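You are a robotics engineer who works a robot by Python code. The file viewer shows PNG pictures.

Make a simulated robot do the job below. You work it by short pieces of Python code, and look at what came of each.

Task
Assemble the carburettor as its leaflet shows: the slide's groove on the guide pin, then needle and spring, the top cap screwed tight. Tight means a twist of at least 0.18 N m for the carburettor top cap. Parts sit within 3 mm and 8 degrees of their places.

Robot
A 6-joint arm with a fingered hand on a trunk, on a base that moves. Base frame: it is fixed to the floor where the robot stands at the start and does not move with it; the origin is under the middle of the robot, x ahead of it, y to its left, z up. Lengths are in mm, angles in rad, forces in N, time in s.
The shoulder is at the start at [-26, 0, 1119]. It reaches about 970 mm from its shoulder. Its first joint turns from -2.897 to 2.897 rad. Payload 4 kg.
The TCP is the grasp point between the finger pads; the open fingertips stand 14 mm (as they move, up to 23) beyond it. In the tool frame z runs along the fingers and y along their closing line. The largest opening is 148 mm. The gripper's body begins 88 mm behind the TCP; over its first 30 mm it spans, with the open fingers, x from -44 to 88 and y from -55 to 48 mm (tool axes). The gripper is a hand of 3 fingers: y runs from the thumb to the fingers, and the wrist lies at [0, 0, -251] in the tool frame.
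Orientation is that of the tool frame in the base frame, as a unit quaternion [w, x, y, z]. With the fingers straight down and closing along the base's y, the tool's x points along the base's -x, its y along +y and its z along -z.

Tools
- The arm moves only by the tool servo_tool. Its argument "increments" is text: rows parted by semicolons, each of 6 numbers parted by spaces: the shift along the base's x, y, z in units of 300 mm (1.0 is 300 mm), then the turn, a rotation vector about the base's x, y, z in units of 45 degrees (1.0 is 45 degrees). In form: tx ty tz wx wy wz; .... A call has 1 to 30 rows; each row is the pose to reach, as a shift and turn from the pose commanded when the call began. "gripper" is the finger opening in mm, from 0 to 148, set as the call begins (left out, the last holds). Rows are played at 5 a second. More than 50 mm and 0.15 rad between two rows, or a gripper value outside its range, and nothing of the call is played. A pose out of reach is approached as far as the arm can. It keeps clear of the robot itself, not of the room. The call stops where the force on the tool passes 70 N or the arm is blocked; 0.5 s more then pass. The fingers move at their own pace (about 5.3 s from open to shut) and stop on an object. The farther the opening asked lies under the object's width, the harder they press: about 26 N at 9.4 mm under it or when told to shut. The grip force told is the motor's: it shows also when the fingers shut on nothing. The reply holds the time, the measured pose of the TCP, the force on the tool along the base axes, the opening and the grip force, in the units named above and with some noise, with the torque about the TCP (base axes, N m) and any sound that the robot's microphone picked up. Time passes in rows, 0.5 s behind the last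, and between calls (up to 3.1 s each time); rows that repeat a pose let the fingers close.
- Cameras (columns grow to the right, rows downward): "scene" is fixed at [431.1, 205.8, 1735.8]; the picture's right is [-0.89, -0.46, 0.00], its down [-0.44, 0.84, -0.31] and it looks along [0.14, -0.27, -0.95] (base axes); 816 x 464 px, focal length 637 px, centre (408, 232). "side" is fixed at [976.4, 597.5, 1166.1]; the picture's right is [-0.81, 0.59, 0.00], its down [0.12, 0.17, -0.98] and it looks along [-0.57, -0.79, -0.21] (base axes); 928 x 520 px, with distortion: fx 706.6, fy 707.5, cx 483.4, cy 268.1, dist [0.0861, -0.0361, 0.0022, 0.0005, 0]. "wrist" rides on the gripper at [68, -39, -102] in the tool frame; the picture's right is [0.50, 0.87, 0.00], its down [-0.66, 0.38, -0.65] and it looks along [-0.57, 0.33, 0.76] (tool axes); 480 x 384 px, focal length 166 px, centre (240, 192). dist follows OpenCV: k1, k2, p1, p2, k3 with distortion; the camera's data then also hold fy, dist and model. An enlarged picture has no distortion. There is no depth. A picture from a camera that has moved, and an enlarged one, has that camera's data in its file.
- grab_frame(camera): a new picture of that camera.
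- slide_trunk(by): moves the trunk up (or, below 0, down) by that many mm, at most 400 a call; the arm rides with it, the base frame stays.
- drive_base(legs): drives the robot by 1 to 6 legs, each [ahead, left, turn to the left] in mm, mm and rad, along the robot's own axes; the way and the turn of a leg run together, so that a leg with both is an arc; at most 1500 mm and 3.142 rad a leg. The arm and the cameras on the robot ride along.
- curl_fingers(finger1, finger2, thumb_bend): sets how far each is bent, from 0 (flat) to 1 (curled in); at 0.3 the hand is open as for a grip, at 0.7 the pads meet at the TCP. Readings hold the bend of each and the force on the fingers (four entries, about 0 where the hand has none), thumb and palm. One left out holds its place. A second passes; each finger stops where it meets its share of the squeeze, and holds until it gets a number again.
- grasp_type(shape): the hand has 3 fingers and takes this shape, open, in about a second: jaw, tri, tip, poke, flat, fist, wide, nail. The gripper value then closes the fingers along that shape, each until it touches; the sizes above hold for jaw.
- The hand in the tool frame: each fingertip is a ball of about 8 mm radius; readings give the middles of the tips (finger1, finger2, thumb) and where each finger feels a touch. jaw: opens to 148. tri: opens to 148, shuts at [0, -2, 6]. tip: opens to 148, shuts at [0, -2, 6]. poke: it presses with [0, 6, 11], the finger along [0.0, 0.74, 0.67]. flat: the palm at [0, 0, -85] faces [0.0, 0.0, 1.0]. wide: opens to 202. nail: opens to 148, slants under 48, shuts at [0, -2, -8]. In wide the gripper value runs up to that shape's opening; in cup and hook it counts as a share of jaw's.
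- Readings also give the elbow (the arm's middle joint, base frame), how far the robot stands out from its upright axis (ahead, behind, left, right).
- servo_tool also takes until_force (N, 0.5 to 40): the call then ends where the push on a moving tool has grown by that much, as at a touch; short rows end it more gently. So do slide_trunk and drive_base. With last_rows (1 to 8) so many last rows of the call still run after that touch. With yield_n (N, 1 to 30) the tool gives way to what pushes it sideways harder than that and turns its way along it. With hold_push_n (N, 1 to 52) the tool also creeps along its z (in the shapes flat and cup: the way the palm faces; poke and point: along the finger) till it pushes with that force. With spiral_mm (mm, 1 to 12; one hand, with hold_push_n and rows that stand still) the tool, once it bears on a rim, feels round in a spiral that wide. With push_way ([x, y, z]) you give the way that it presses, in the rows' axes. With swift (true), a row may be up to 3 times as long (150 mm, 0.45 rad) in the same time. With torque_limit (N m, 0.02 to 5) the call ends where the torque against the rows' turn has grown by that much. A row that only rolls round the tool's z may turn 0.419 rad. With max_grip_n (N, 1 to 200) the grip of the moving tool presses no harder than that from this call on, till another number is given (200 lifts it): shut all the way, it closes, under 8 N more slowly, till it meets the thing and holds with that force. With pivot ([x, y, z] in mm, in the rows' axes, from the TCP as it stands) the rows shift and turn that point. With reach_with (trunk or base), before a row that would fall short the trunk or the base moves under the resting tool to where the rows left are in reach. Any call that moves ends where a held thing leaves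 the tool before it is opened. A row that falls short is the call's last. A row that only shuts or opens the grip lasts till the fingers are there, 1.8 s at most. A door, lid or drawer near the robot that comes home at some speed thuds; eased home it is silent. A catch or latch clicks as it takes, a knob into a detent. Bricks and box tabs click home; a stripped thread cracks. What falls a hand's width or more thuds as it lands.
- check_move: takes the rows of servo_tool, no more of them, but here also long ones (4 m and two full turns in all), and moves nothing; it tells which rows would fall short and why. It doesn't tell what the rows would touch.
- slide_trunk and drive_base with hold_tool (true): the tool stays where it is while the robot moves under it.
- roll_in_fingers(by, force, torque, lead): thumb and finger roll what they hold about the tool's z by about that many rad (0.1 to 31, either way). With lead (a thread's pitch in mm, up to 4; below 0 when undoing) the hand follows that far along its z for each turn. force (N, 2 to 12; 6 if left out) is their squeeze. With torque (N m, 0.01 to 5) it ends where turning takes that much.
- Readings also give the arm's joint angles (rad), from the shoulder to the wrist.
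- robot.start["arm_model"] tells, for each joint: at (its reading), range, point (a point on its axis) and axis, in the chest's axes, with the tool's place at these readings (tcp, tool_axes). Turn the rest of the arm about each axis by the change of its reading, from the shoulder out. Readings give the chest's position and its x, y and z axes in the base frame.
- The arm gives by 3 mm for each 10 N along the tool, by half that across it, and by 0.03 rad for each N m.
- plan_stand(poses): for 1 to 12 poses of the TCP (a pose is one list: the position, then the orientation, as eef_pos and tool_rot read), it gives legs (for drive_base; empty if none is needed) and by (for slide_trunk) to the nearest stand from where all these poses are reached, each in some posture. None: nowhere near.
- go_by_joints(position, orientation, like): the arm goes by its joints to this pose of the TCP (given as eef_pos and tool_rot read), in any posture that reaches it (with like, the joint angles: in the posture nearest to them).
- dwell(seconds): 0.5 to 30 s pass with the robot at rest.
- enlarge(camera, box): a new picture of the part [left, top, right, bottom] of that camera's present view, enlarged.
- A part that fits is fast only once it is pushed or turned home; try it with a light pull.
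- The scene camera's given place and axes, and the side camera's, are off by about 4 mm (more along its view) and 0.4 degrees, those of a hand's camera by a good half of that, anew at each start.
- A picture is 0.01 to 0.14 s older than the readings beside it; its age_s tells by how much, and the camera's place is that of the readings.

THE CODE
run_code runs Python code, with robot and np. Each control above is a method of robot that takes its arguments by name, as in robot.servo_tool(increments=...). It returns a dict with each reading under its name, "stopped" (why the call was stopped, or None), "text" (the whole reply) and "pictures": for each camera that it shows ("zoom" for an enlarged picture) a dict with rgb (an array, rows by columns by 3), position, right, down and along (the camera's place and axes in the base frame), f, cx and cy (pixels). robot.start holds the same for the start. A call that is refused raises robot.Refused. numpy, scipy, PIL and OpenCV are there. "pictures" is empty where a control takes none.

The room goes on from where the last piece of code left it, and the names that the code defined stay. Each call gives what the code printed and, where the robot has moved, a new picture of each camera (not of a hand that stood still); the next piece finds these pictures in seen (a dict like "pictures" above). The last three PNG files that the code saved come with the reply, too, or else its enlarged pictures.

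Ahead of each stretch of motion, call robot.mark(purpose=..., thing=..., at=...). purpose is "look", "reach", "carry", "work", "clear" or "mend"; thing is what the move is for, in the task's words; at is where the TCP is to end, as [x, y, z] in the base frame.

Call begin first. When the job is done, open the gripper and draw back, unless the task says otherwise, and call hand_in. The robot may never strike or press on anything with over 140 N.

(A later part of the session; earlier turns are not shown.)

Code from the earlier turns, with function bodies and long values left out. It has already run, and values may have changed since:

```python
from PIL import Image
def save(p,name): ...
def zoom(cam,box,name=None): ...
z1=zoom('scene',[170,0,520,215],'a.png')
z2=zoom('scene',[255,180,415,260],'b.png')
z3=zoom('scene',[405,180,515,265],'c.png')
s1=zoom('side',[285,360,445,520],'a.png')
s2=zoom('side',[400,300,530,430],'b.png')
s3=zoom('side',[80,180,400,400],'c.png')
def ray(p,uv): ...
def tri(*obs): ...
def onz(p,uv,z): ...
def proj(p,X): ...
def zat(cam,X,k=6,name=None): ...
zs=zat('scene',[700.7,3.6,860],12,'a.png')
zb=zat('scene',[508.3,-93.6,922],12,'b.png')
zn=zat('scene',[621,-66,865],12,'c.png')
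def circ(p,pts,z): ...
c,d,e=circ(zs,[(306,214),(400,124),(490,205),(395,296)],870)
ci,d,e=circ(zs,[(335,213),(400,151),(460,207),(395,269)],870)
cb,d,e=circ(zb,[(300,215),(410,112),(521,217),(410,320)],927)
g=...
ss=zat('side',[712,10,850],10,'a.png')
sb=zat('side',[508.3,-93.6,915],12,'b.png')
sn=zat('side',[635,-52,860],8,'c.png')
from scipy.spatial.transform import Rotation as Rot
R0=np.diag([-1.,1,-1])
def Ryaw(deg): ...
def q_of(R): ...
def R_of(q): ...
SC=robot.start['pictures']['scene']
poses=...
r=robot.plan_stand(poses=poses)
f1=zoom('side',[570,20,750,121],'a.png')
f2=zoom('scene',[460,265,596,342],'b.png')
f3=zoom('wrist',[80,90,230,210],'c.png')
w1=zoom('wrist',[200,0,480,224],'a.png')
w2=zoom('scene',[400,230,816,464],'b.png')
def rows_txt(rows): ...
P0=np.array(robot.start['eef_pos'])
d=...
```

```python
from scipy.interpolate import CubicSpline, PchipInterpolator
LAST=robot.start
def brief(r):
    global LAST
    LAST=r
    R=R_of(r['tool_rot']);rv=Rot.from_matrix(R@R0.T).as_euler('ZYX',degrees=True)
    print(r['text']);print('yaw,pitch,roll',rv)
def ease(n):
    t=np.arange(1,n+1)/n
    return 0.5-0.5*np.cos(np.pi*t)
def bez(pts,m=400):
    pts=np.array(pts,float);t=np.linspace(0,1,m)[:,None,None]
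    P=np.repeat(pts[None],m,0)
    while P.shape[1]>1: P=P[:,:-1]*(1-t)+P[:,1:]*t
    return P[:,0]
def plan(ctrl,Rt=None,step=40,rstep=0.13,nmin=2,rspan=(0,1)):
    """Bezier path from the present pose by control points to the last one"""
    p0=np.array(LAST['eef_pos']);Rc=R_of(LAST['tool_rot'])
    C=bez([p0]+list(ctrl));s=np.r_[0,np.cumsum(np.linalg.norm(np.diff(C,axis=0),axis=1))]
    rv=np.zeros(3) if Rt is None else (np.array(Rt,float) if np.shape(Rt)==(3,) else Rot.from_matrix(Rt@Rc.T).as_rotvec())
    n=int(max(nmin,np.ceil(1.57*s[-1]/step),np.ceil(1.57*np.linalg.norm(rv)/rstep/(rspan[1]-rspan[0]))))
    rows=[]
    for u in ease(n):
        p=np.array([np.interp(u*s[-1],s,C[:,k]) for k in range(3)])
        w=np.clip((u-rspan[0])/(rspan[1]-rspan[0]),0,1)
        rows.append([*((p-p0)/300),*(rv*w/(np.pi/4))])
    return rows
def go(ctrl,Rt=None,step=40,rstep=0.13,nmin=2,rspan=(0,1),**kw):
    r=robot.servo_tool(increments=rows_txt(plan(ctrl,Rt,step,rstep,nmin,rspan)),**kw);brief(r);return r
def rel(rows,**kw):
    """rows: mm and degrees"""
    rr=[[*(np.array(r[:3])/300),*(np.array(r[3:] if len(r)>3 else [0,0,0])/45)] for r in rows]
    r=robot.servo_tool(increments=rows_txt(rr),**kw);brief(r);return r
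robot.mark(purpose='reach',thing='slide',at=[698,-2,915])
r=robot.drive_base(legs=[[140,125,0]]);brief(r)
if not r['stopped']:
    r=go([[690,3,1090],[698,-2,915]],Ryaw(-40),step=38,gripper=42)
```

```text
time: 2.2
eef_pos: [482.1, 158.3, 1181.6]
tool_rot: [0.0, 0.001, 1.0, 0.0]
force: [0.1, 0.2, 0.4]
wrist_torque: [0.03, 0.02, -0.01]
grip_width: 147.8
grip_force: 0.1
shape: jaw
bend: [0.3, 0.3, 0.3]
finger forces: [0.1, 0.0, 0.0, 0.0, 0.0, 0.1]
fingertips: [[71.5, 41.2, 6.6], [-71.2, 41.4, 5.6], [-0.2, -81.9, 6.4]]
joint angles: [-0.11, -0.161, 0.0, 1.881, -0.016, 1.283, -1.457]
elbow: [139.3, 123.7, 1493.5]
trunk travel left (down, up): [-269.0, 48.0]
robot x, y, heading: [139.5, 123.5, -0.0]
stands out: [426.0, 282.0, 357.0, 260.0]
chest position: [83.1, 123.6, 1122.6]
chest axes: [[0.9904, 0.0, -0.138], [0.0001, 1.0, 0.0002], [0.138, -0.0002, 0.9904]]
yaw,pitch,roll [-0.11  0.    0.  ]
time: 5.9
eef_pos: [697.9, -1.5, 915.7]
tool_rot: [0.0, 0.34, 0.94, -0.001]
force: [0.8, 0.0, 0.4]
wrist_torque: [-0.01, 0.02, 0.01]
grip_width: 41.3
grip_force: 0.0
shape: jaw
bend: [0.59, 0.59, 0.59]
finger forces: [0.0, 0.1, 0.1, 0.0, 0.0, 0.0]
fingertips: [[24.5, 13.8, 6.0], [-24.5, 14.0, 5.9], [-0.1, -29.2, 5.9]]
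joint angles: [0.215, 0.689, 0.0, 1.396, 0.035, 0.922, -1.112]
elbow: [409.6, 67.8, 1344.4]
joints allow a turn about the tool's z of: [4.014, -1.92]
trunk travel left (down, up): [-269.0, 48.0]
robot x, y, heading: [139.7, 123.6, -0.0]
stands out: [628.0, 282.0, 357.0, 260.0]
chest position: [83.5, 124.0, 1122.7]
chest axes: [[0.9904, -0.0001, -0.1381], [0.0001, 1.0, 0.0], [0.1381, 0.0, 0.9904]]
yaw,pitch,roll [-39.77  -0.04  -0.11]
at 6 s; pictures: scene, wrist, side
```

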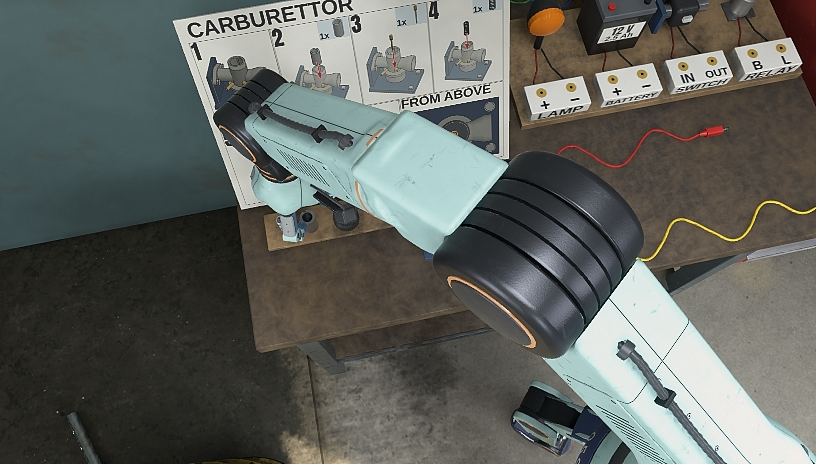

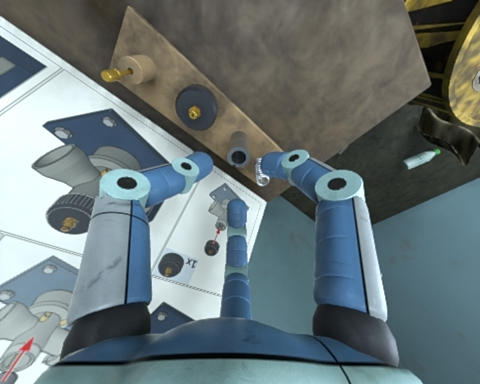

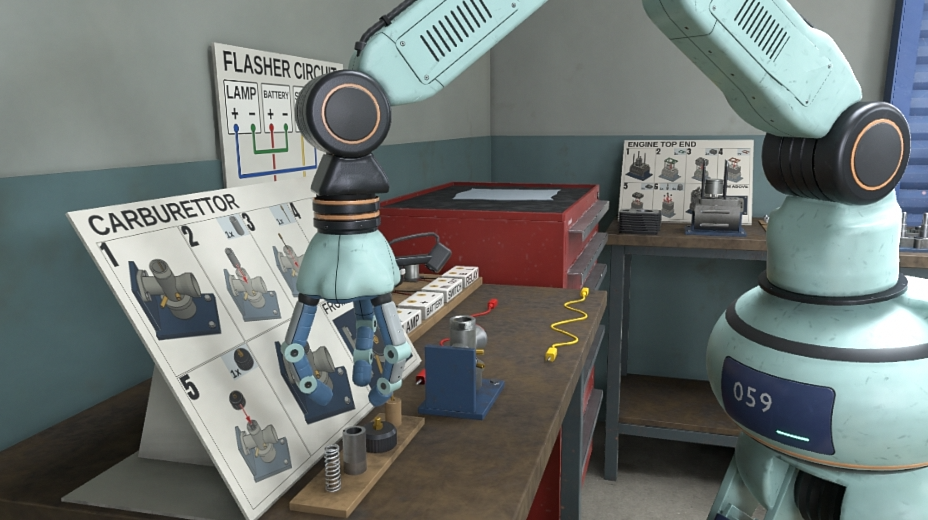

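```python
H1=LAST
h1w=zoom('wrist',[165,115,315,235],'a.png')
h1s=zoom('side',[250,330,460,480],'b.png')
h1c=zoom('scene',[245,180,381,257],'c.png')
for z in (h1w,h1s,h1c): print({k:(v if k!='rgb' else v.shape) for k,v in z.items()})
def tipsW(r): return np.array(r['eef_pos'])+np.array(r['fingertips'])@R_of(r['tool_rot']).T
T=tipsW(H1);print(T)
for z in (h1w,h1s,h1c): print(proj(z,T),proj(z,[700.4,3.8,870]))
print(proj(f1,tipsW(robot.start)),proj(f2,tipsW(robot.start)))
```

```text
{'position': array([ 619.1,   11.3, 1016.7]), 'right': array([ 0.17,  0.99, -0.  ]), 'down': array([ 0.75, -0.13,  0.65]), 'along': array([ 0.64, -0.11, -0.76]), 'f': 532.0, 'cx': 240.0, 'cy': 246.4, 'age_s': 0.098, 'rgb': (384, 480, 3)}
{'position': array([ 976.4,  597.5, 1166.1]), 'right': array([-0.81,  0.59,  0.  ]), 'down': array([ 0.12,  0.17, -0.98]), 'along': array([-0.57, -0.79, -0.21]), 'f': 2465.1, 'cx': 907.7, 'cy': -213.2, 'age_s': 0.087, 'rgb': (518, 928, 3)}
{'position': array([ 431.1,  205.8, 1735.8]), 'right': array([-0.89, -0.46,  0.  ]), 'down': array([-0.44,  0.84, -0.31]), 'along': array([ 0.14, -0.27, -0.95]), 'f': 3824.5, 'cx': 978.0, 'cy': 313.0, 'age_s': 0.092, 'rgb': (464, 816, 3)}
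[[687.89  24.77 909.66]
 [725.68  -6.42 909.79]
 [679.29 -24.02 909.86]]
[[347.84 159.2 ]
 [242.75 288.48]
 [134.82 158.83]] [261.42 135.68]
[[533.47 227.92]
 [356.65 223.14]
 [481.74 168.76]] [462.91 348.17]
[[348.52 266.09]
 [276.27  81.21]
 [487.88 105.02]] [373.93 222.8 ]
[[751.67 457.95]
 [307.95 448.29]
 [128.65 459.77]] [[1084.07  747.51]
 [ 180.96  286.53]
 [ 940.62 -201.03]]
at 6 s; pictures: a.png, b.png, c.png
```

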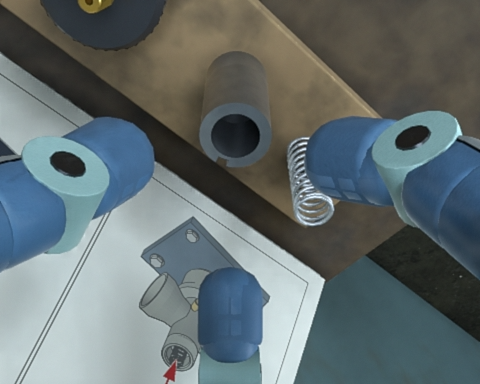

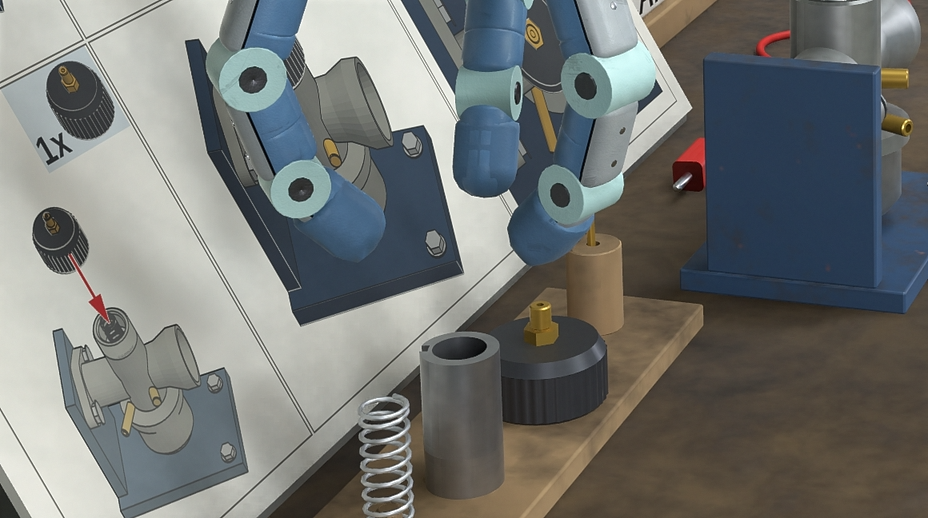

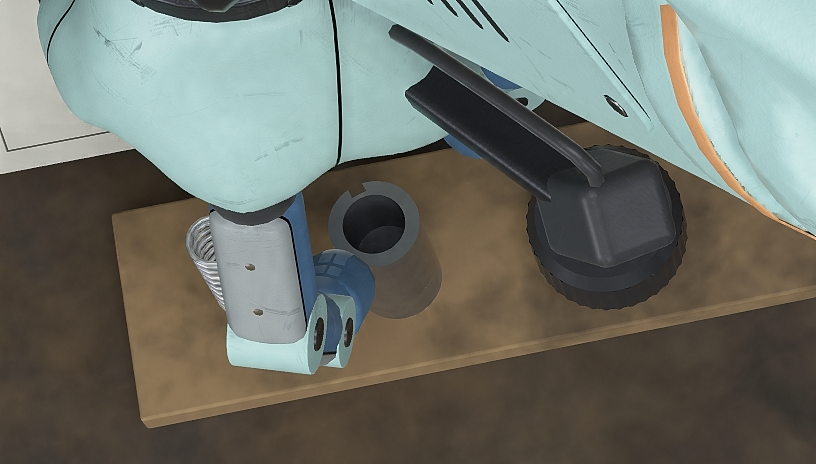

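```python
def up(p,name,k=2):
    im=Image.fromarray(np.asarray(p['rgb']).astype(np.uint8));im=im.resize((im.width*k,im.height*k),Image.BICUBIC)
    q=dict(p);q['rgb']=np.asarray(im);q['f']=p['f']*k;q['cx']=p['cx']*k;q['cy']=p['cy']*k
    if name: im.save(name)
    return q
h1a=up(zoom('wrist',[85,0,255,136]),'a.png')
h1b=up(zoom('wrist',[205,125,285,189]),'b.png')
h1d=up(zoom('wrist',[90,80,380,312]),'c.png')
```

```text
at 6 s; pictures: a.png, b.png, c.png
```

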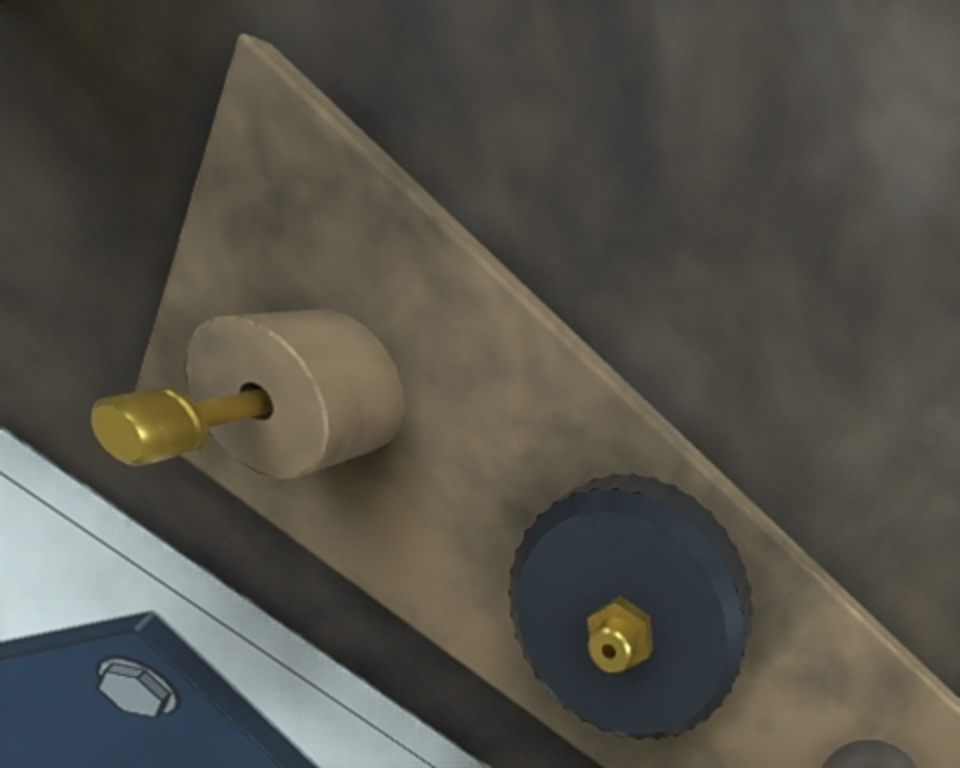

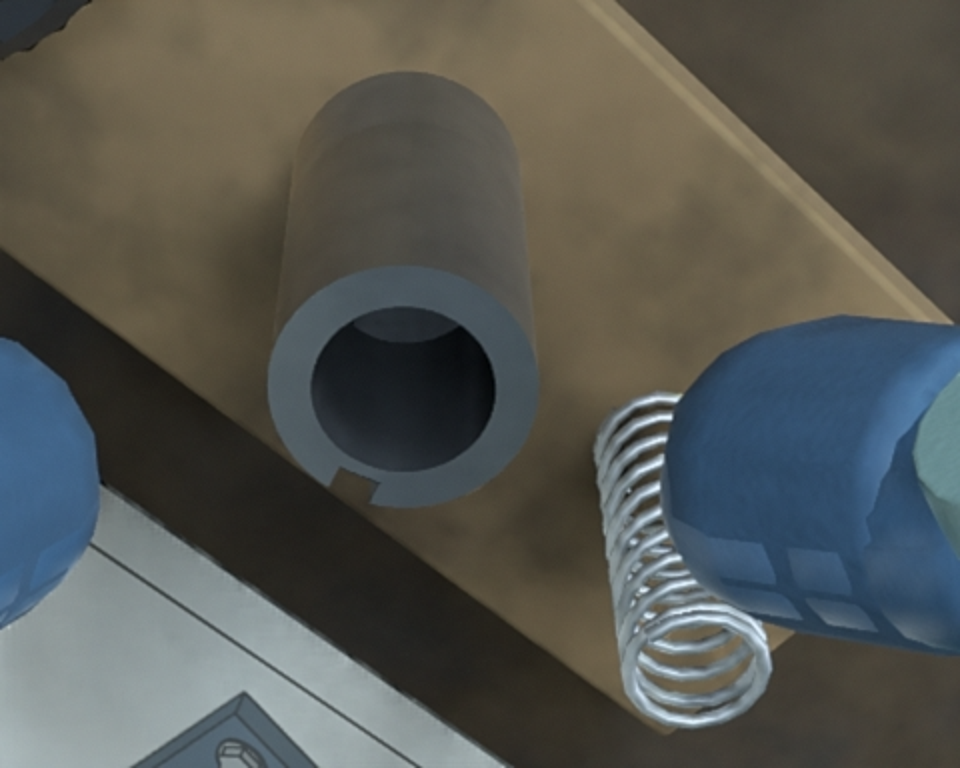

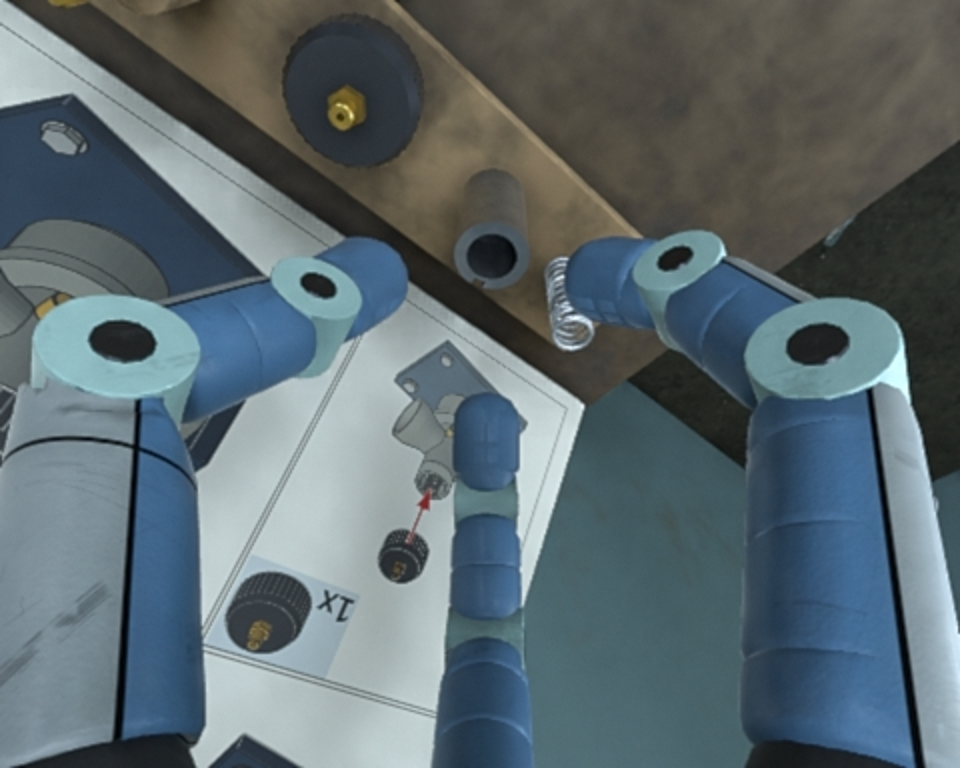

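```python
from scipy.optimize import least_squares
POSES={'S':robot.start,'H1':H1}
# world obs: (name, cam, pic, uv, pose, sigma_px)
WO=[]
def W(name,*obs):
    for o in obs: WO.append((name,)+o)
W('slide',('scene',zs,(397.7,210),None,1.5),('side',s1,(428,230),None,1),('side',sn,(196,455),None,1.5),('side',h1s,(460,349),None,1),('wrist',h1b,(403,390),'H1',2),('wrist',f3,(308,334),'S',1))
W('nipple',('scene',z2,(458,194),None,1),('side',sn,(382,354),None,1.5),('wrist',h1a,(609,651),'H1',1.5),('wrist',f3,(289,287),'S',1.5))
W('needle',('scene',zn,(410,154),None,2),('side',sn,(489,19),None,2),('wrist',h1a,(116,433),'H1',2))
W('holder',('scene',zn,(413.5,252),None,1.5),('side',sn,(504.5,214),None,1.5),('wrist',h1a,(256,400),'H1',1.5))
W('spring',('scene',zs,(76,241),None,3),('side',ss,(308,185),None,4),('wrist',h1b,(696,667),'H1',4))
W('bore',('scene',zb,(410,216),None,1.5),('side',sb,(466,146),None,1.5),('wrist',f3,(225.5,154),'S',1))
W('b3',('scene',z2,(738,254),None,2),('side',sn,(757,354),None,3),('wrist',h1a,(243,34),'H1',3))
W('b1',('scene',z2,(45,210),None,2),('side',s1,(222,459),None,2),('wrist',h1b,(668,735),'H1',4))
W('basec2',('scene',z3,(609,356),None,2),('side',s2,(622,325),None,2),('wrist',f3,(290,25),'S',1.5))
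W('basec1',('scene',z3,(218,430),None,2),('side',s2,(534,456),None,2),('wrist',f3,(341,163),'S',1.5))
W('pt1',('scene',z3,(168,98),None,2),('side',s2,(304,184),None,2))
# hub obs: (pose, finger idx, joint(0 PIP,1 DIP), cam, pic, uv, sigma)
HO=[('H1',0,1,'wrist',h1w,(413,137),1),('H1',2,1,'wrist',h1w,(68,164),1),
('H1',0,0,'wrist',h1d,(818,344),1.5),('H1',2,0,'wrist',h1d,(123,342),1.5),('H1',0,1,'wrist',h1d,(676,258),1),('H1',2,1,'wrist',h1d,(318,285),1),
('H1',1,0,'side',h1s,(253,80),1),('H1',1,1,'side',h1s,(301,189),1),('H1',2,1,'side',h1s,(518,92),1),('H1',0,0,'side',h1s,(585,86),1),('H1',0,1,'side',h1s,(560,194),1),
('H1',0,0,'scene',h1c,(319,334),1.5),('H1',0,1,'scene',h1c,(348,331),1.5),
('S',1,0,'side',f1,(395,149),1.5),('S',1,1,'side',f1,(372,313),1.5),('S',2,0,'side',f1,(165,197),1),('S',2,1,'side',f1,(125,342),1),('S',0,0,'side',f1,(729,175),1),('S',0,1,'side',f1,(769,328),1),
('S',1,0,'scene',f2,(343,273),1.5),('S',1,1,'scene',f2,(226,315),1.5),('S',0,0,'scene',w2,(473,284),1),('S',0,1,'scene',w2,(466,315),1),
('S',2,1,'wrist',f3,(85,138),1),('S',2,0,'wrist',f3,(41,291),1.5),('S',0,1,'wrist',w1,(279,231),1),('S',0,0,'wrist',w1,(301,313),1)]
AZ=np.radians([30,150,270])
def corr(p,c,dp=None):
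    A=np.array([p['right'],p['down'],p['along']],float).T
    q=dict(p);q['position']=np.array(p['position'],float)+A@c[:3]+(0 if dp is None else dp)
    B=A@Rot.from_rotvec(c[3:6]*np.pi/180).as_matrix()
    q['right'],q['down'],q['along']=B.T
    q['f']=p['f']*(1+c[6]/100)
    return q
def bundle(verbose=True):
    global CC,PW,SOL,HUB
    names=sorted({o[0] for o in WO});pn=list(POSES)
    def unpack(x):
        cc={k:x[7*i:7*i+7] for i,k in enumerate(('scene','side','wrist'))};i=21
        pw={n:x[i+3*j:i+3*j+3] for j,n in enumerate(names)};i+=3*len(names)
        w=x[i:i+2];i+=2
        ps={n:x[i+19*j:i+19*j+19] for j,n in enumerate(pn)}
        return cc,pw,w,ps
    x0=[np.zeros(21)]+[tri(*[(o[2],o[3]) for o in WO if o[0]==n])[0] for n in names]+[[10,9]]
    for n in pn:
        rt=np.linalg.norm(np.array(POSES[n]['fingertips'])[:,:2],axis=1).mean()
        x0.append(np.r_[0,0,0,55,-35,rt,-10,np.zeros(12)])
    x0=np.concatenate(x0)
    def res(x,show=False):
        cc,pw,w,ps=unpack(x);out=[]
        for n,cam,p,uv,po,sg in WO:
            e=proj(corr(p,cc[cam],ps[po][:3] if po else None),pw[n])-uv;out.append(e/sg)
            if show and np.abs(e/sg).max()>1.5: print(n,cam,po,e)
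        for po,fi,j,cam,p,uv,sg in HO:
            r=POSES[po];R=R_of(r['tool_rot']);P=np.array(r['eef_pos'])+ps[po][:3]
            q=corr(p,cc[cam],ps[po][:3] if cam=='wrist' else None)
            er=np.array([np.cos(AZ[fi]),np.sin(AZ[fi]),0]);et=np.array([-er[1],er[0],0])
            s=np.sign((q['position']-P)@(R@et))
            ft=np.array(r['fingertips']);rt=np.linalg.norm(ft[:,:2],axis=1)
            d=ps[po][7:].reshape(3,2,2)[fi,j]
            X=P+R@(er*(ps[po][3+2*j]+d[0]+(rt[fi]-rt.mean())*(0.4,0.8)[j])+np.array([0,0,ps[po][4+2*j]+d[1]])+s*w[j]*et)
            e=proj(q,X)-uv;out.append(e/sg)
            if show and np.abs(e/sg).max()>1.5: print(po,fi,j,cam,e)
        for k in cc: out.append(cc[k]/(np.array([4,4,6,.4,.4,.4,.3])*(0.6 if k=='wrist' else 1)))
        for n in pn: out+= [ps[n][:3]/0.2,ps[n][7:]/0.35,(ps[n][3:7]-[55,-35,45,-10])/100]
        return np.concatenate(out)
    s=least_squares(res,x0);CC,PW,w,HUB=unpack(s.x);SOL=s
    sd=unpack(np.sqrt(np.diag(np.linalg.inv(s.jac.T@s.jac))))
    res(s.x,True);print('cost',2*s.cost,len(s.fun)-len(s.x),'w',w)
    for k in CC: print(k,CC[k],sd[0][k])
    for n in names: print(n,PW[n],sd[1][n])
    for n in pn: print(n,HUB[n][:7])
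bundle()
```

```text
bore wrist S [-0.52  2.05]
H1 0 1 wrist [-0.09  1.98]
H1 2 1 wrist [-2.27 -2.9 ]
H1 0 1 wrist [-0.51  1.66]
H1 2 1 wrist [-1.7  -2.45]
H1 1 1 side [ 3.58 -2.14]
H1 2 1 side [-0.15  2.02]
S 0 1 side [1.78 0.57]
cost 371.94401217967504 91 w [8.75 8.03]
scene [ 0.46 -0.11 -3.04  0.21  0.13  0.43  0.  ] [1.29 1.11 2.73 0.07 0.1  0.08 0.26]
side [-1.95 -1.96  9.98 -0.12  0.01  0.25 -0.3 ] [1.02 2.39 2.14 0.11 0.07 0.05 0.27]
wrist [ 3.17  0.07  2.45 -0.22 -0.04  0.02 -0.06] [0.21 1.47 1.71 0.09 0.08 0.08 0.17]
b1 [772.87  17.42 830.86] [0.48 0.48 2.37]
b3 [583.9  -64.29 830.79] [0.4  0.56 2.45]
basec1 [524.92 -33.45 830.46] [0.55 0.63 2.46]
basec2 [ 439.61 -101.6   829.53] [0.63 0.71 2.55]
bore [507.22 -97.95 926.65] [0.33 0.4  2.36]
holder [620.13 -70.86 858.91] [0.28 0.39 2.37]
needle [620.38 -72.92 886.98] [0.28 0.4  2.36]
nipple [658.23 -34.48 861.16] [0.28 0.34 2.34]
pt1 [568.08 -86.36 907.21] [0.49 0.66 2.43]
slide [700.33  -1.07 871.13] [0.27 0.29 2.3 ]
spring [732.62  20.04 871.09] [0.36 0.37 2.31]
S [ -0.     0.02  -0.02  66.65 -50.17  78.52 -18.35]
H1 [  0.01  -0.01   0.01  55.56 -44.54  42.14 -13.7 ]
at 6 s; pictures: none, as the robot has not moved
```

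```python
import inspect
DEV=2.0
def bundle(verbose=True):
    global CC,PW,SOL,HUB
    names=sorted({o[0] for o in WO});pn=list(POSES)
    def unpack(x):
        cc={k:x[7*i:7*i+7] for i,k in enumerate(('scene','side','wrist'))};i=21
        pw={n:x[i+3*j:i+3*j+3] for j,n in enumerate(names)};i+=3*len(names)
        w=x[i:i+6].reshape(3,2);i+=6
        ps={n:x[i+19*j:i+19*j+19] for j,n in enumerate(pn)}
        return cc,pw,w,ps
    x0=[np.zeros(21)]+[tri(*[(o[2],o[3]) for o in WO if o[0]==n])[0] for n in names]+[[9,8]*3]
    for n in pn:
        rt=np.linalg.norm(np.array(POSES[n]['fingertips'])[:,:2],axis=1).mean()
        x0.append(np.r_[0,0,0,55,-35,rt,-10,np.zeros(12)])
    x0=np.concatenate(x0)
    def res(x,show=False):
        cc,pw,w,ps=unpack(x);out=[]
        for n,cam,p,uv,po,sg in WO:
            e=proj(corr(p,cc[cam],ps[po][:3] if po else None),pw[n])-uv;out.append(e/sg)
            if show and np.abs(e/sg).max()>1.5: print(n,cam,po,e)
        for po,fi,j,cam,p,uv,sg in HO:
            r=POSES[po];R=R_of(r['tool_rot']);P=np.array(r['eef_pos'])+ps[po][:3]
            q=corr(p,cc[cam],ps[po][:3] if cam=='wrist' else None)
            er=np.array([np.cos(AZ[fi]),np.sin(AZ[fi]),0]);et=np.array([-er[1],er[0],0])
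            s=np.sign((q['position']-P)@(R@et))
            d=ps[po][7:].reshape(3,2,2)[fi,j]
            X=P+R@(er*(ps[po][3+2*j]+d[0])+np.array([0,0,ps[po][4+2*j]+d[1]])+s*w[fi,j]*et)
            e=proj(q,X)-uv;out.append(e/sg)
            if show and np.abs(e/sg).max()>1.5: print(po,fi,j,cam,e)
        for k in cc: out.append(cc[k]/(np.array([4,4,6,.4,.4,.4,.1])*(0.6 if k=='wrist' else 1)))
        for n in pn: out+= [ps[n][:3]/0.2,ps[n][7:]/DEV,(ps[n][3:7]-[55,-35,45,-10])/100]
        out.append((w-w.mean(0)).ravel()/0.7)
        # link lengths are the same in all poses
        L=[]
        for n in pn:
            ft=np.array(POSES[n]['fingertips']);t=np.c_[np.linalg.norm(ft[:,:2],axis=1),ft[:,2]]
            J=ps[n][3:7].reshape(1,2,2)+ps[n][7:].reshape(3,2,2)
            L.append(np.r_[np.linalg.norm(J[:,0]-J[:,1],axis=1),np.linalg.norm(t-J[:,1],axis=1)])
        L=np.array(L);out.append((L-L.mean(0)).ravel()/0.1)
        if show: print('links',L.mean(0))
        return np.concatenate(out)
    s=least_squares(res,x0);CC,PW,w,HUB=unpack(s.x);SOL=s
    sd=unpack(np.sqrt(np.diag(np.linalg.inv(s.jac.T@s.jac))))
    res(s.x,True);print('cost',2*s.cost,len(s.fun)-len(s.x),'w',w.ravel())
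    for k in CC: print(k,CC[k],sd[0][k])
    for n in names: print(n,PW[n],sd[1][n])
    for n in pn: print(n,HUB[n])
bundle()
```

```text
links [33.88 33.9  33.93 22.3  22.33 21.37]
cost 55.06463275678716 105 w [8.78 8.17 8.69 7.92 8.32 7.91]
scene [ 2.88  0.19  0.81  0.16 -0.03  0.5  -0.03] [1.55 1.12 1.67 0.09 0.11 0.09 0.1 ]
side [-1.36 -2.08  6.56 -0.36 -0.03  0.2   0.01] [1.32 2.05 1.25 0.15 0.09 0.06 0.1 ]
wrist [ 3.19 -1.84  4.59 -0.24 -0.01  0.05  0.  ] [0.28 0.6  0.72 0.09 0.08 0.1  0.06]
b1 [773.45  17.49 827.28] [0.5  0.51 1.15]
b3 [583.87 -64.42 826.88] [0.41 0.6  1.24]
basec1 [525.12 -33.19 826.76] [0.54 0.67 1.25]
basec2 [ 439.83 -101.34  825.56] [0.62 0.75 1.38]
bore [507.26 -97.94 922.94] [0.32 0.42 1.05]
holder [620.25 -70.98 855.15] [0.29 0.42 1.1 ]
needle [620.45 -73.09 883.34] [0.28 0.44 1.08]
nipple [658.46 -34.52 857.5 ] [0.29 0.39 1.06]
pt1 [568.15 -86.4  903.51] [0.49 0.67 1.22]
slide [700.64  -1.06 867.65] [0.28 0.35 1.01]
spring [732.98  20.06 867.69] [0.37 0.42 1.05]
S [ -0.     0.     0.04  66.56 -47.25  78.31 -15.43  -0.36   0.12  -0.58   0.19  -0.64  -0.7   -0.92  -0.66   1.01   0.58   1.52   0.46]
H1 [  0.01   0.01  -0.05  55.73 -41.53  42.4  -10.64  -0.96  -0.02   1.75   1.22   0.09   0.29   2.4    1.48   0.86  -0.27  -4.15  -2.7 ]
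at 6 s; pictures: none, as the robot has not moved
```

```python
def C(p,cam): return corr(p,CC[cam])
zsC=C(zs,'scene');zbC=C(zb,'scene');hb=C(h1b,'wrist')
for p,pts in ((zsC,[(345,142),(353,158),(382,144),(375,128)]),(hb,[(330,487),(340,467),(380,483),(370,504)])):
    g=np.array([onz(p,q,PW['slide'][2])[:2] for q in pts]).mean(0)-PW['slide'][:2];print('groove',np.degrees(np.arctan2(g[1],g[0])))
d=PW['basec2']-PW['basec1'];print('pin',np.degrees(np.arctan2(d[1],d[0]))+90)
robot.mark(purpose='reach',thing='slide',at=[701.2,-0.4,866.5])
r=go([[701.2,-0.4,895],[701.2,-0.4,866.5]],Ryaw(-40),step=16,gripper=32)
g1w=up(zoom('wrist',[190,160,290,240]),'a.png')
g1s=zat('side',[700,0,858],7,'b.png')
```

```text
groove -35.28299129239294
groove -34.14025523855022
pin -51.37306035792599
time: 7.4
eef_pos: [702.5, 0.2, 875.7]
tool_rot: [0.002, 0.344, 0.939, 0.003]
force: [-0.8, 0.8, 21.6]
wrist_torque: [0.2, 0.1, 0.01]
grip_width: 32.6
grip_force: 0.0
shape: jaw
bend: [0.7, 0.62, 0.61]
finger forces: [21.8, 0.0, 0.1, 0.0, 0.0, 0.0]
fingertips: [[11.8, 5.9, -1.1], [-20.4, 11.8, 5.7], [0.1, -24.0, 5.5]]
touch: [[8.7, 3.6, 7.9], -, -]
joint angles: [0.211, 0.763, 0.0, 1.386, 0.045, 0.855, -1.108]
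elbow: [424.1, 64.9, 1322.0]
joints allow a turn about the tool's z of: [4.014, -1.92]
trunk travel left (down, up): [-269.0, 48.0]
robot x, y, heading: [139.6, 123.6, -0.0]
stands out: [628.0, 283.0, 358.0, 260.0]
chest position: [81.4, 125.0, 1123.0]
chest axes: [[0.9906, -0.0001, -0.1366], [0.0001, 1.0, -0.0003], [0.1366, 0.0002, 0.9906]]
yaw,pitch,roll [-40.24  -0.1    0.4 ]
at 7 s; pictures: scene, wrist, side, a.png, b.png
```

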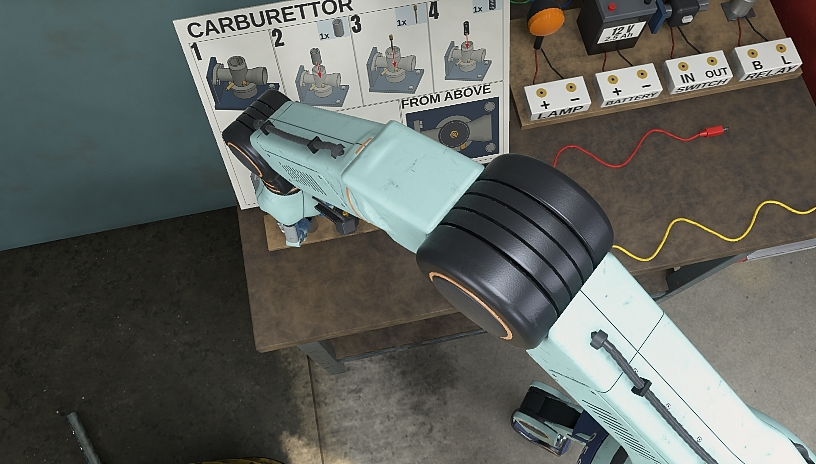

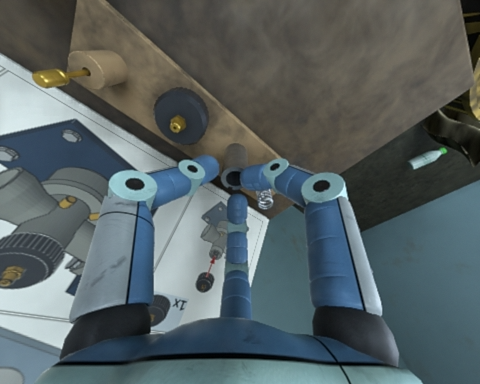

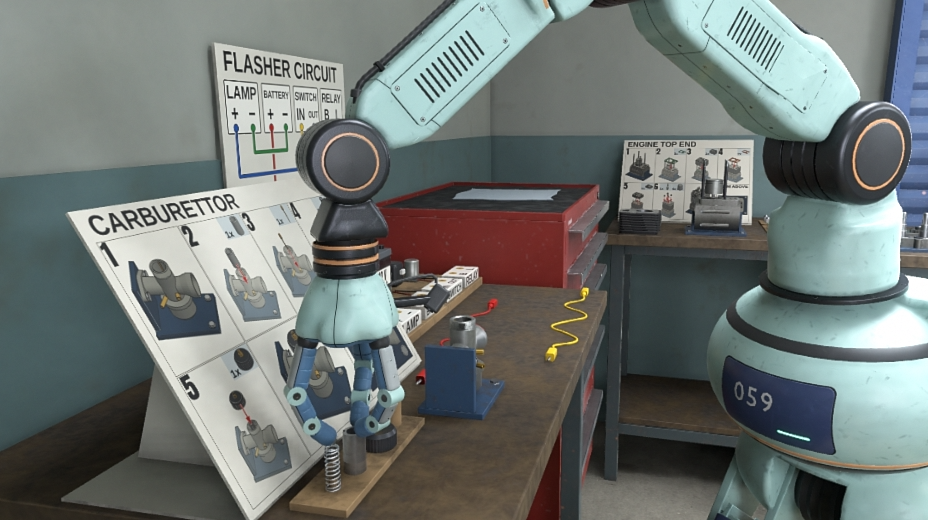

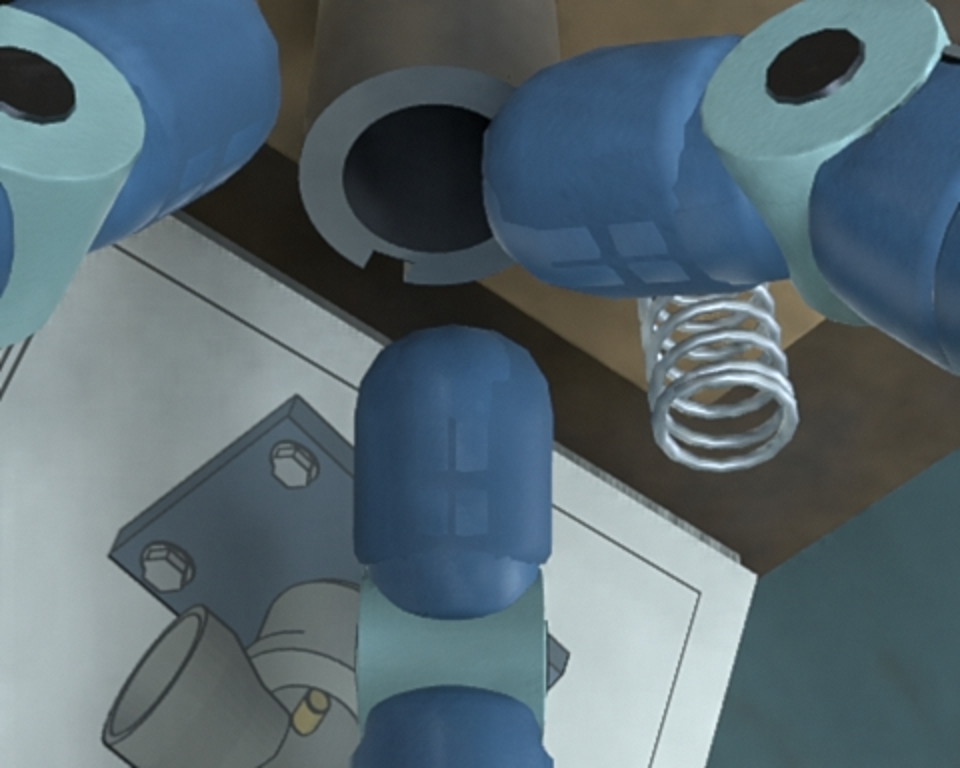

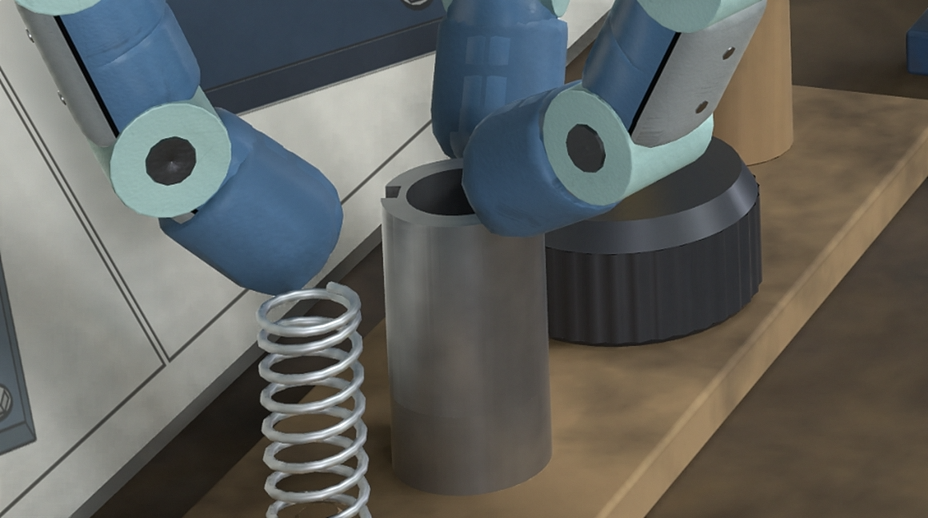

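```python
G1=LAST
print(tri((C(g1w,'wrist'),(441,181)),(C(g1s,'side'),(463,192))))
print(proj(C(g1w,'wrist'),PW['slide']),proj(C(g1s,'side'),PW['slide']))
print(circ(C(g1w,'wrist'),[(299,175),(440,66),(440,285),(340,98),(330,242)],867.6))
print(proj(C(g1w,'wrist'),PW['spring']),proj(C(g1s,'side'),PW['spring']))
print(proj(C(g1w,'wrist'),tipsW(G1)),proj(C(g1s,'side'),tipsW(G1)),tipsW(G1))
print(g1s['f']/np.linalg.norm(g1s['position']-PW['slide']))
print(G1.keys())
```

```text
(array([701.29,   0.31, 868.25]), [array([-0.1,  0.1, -0.1]), array([ 0.1, -0.1,  0.1])])
[424.03 170.52] [461.99 190.85]
(array([701.96,  -0.31]), np.float64(22.00555138884449), array([ 0.09,  0.02,  0.01, -0.06, -0.06]))
[719.55 414.94] [308.26 310.23]
[[589.91 181.53]
 [448.59 413.5 ]
 [164.76  78.49]] [[524.93 156.42]
 [283.28 214.08]
 [496.31 108.94]] [[697.3   12.32 876.82]
 [725.73  -3.95 870.12]
 [686.95 -18.03 870.03]]
6.868284836562745
dict_keys(['stopped', 'text', 'time', 'eef_pos', 'tool_rot', 'force', 'wrist_torque', 'grip_width', 'grip_force', 'shape', 'bend', 'finger forces', 'fingertips', 'touch', 'joint angles', 'elbow', "joints allow a turn about the tool's z of", 'trunk travel left (down, up)', 'robot x, y, heading', 'stands out', 'chest position', 'chest axes', 'pictures'])
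at 7 s; pictures: none, as the robot has not moved
```

```python
robot.mark(purpose='mend',thing='slide',at=[703,-5.5,889])
u=np.array([np.cos(np.radians(-70)),np.sin(np.radians(-70))])
r=rel([[*(u*a),z] for a,z in [(0.8,3),(2,7),(3.3,11),(4.6,15),(5.5,19),(5.5,22.5)]])
g2w=up(zoom('wrist',[190,140,290,220]),'a.png')
g2s=zat('side',[700,0,862],7,'b.png')
```

```text
time: 9.0
eef_pos: [703.5, -5.6, 888.7]
tool_rot: [0.0, 0.343, 0.939, 0.001]
force: [-0.2, -0.6, -0.1]
wrist_torque: [0.0, -0.02, 0.0]
grip_width: 32.2
grip_force: 0.1
shape: jaw
bend: [0.61, 0.62, 0.61]
finger forces: [0.0, 0.0, 0.0, 0.1, 0.1, 0.1]
fingertips: [[20.9, 12.0, 6.1], [-20.4, 11.8, 5.7], [0.1, -24.0, 5.5]]
joint angles: [0.218, 0.744, 0.0, 1.377, 0.04, 0.885, -1.11]
elbow: [419.8, 63.3, 1331.2]
joints allow a turn about the tool's z of: [4.014, -1.745]
trunk travel left (down, up): [-269.0, 48.0]
robot x, y, heading: [139.7, 123.6, -0.0]
stands out: [629.0, 282.0, 357.0, 260.0]
chest position: [84.5, 124.2, 1122.3]
chest axes: [[0.9904, -0.0001, -0.1382], [0.0001, 1.0, 0.0], [0.1382, 0.0, 0.9904]]
yaw,pitch,roll [-40.13   0.04   0.11]
at 9 s; pictures: scene, wrist, side, a.png, b.png
```

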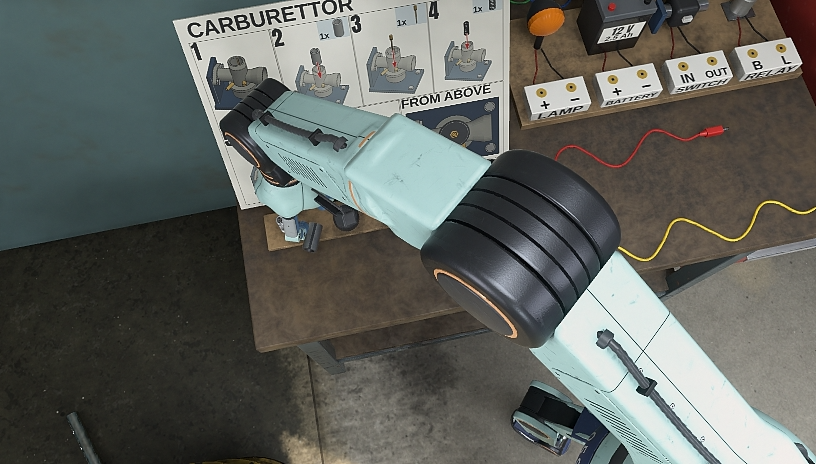

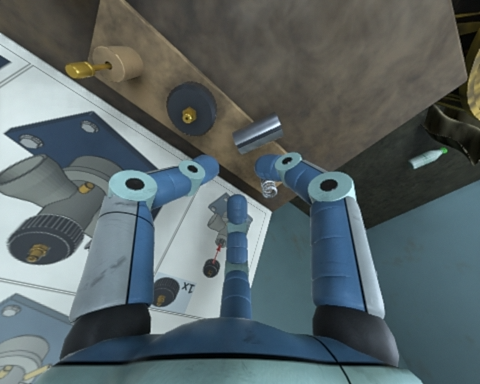

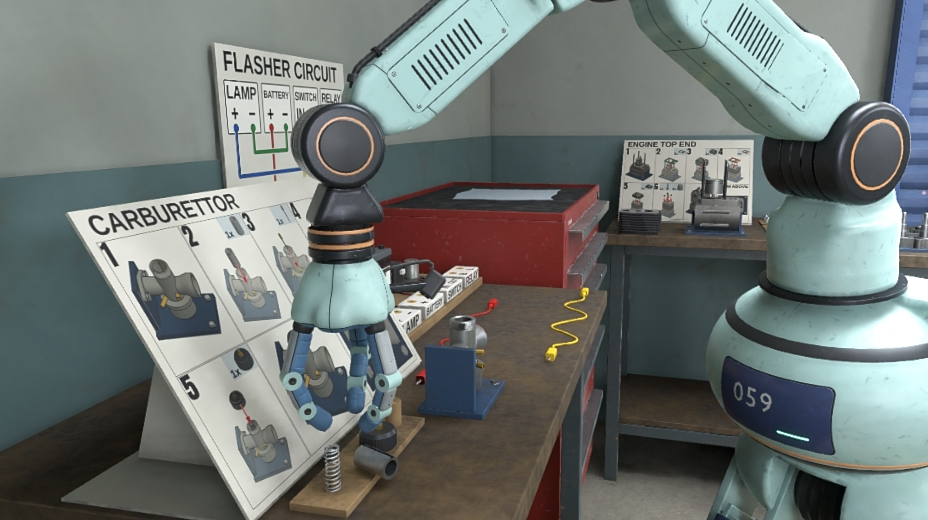

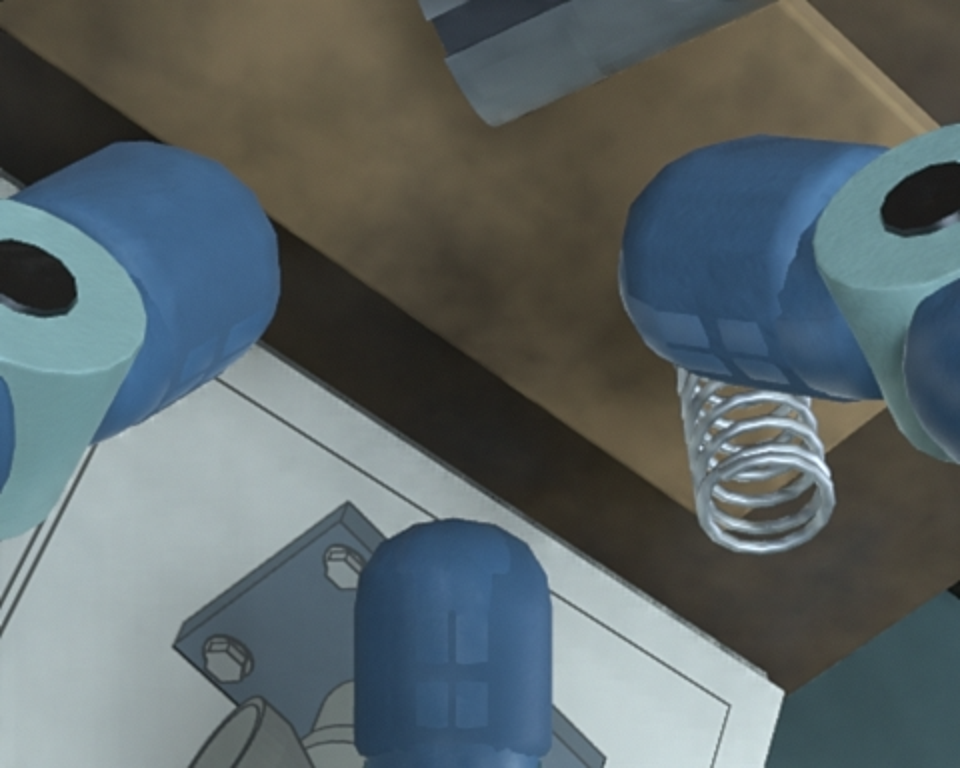

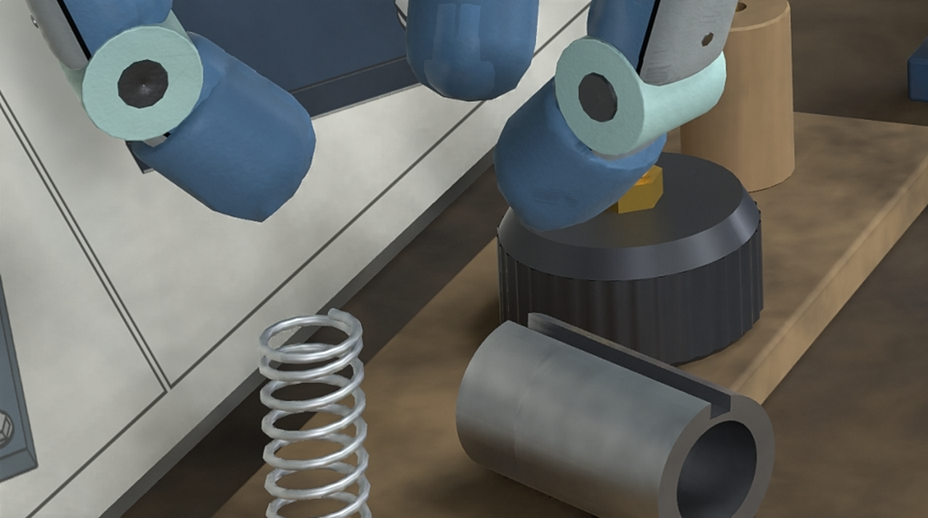

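```python
k1w=up(zoom('wrist',[200,80,320,176]),'a.png')
k1s=zat('side',[695,25,840],6,'b.png')
k1c=zat('scene',[695,25,840],6,'c.png')
```

```text
at 10 s; pictures: a.png, b.png, c.png
```

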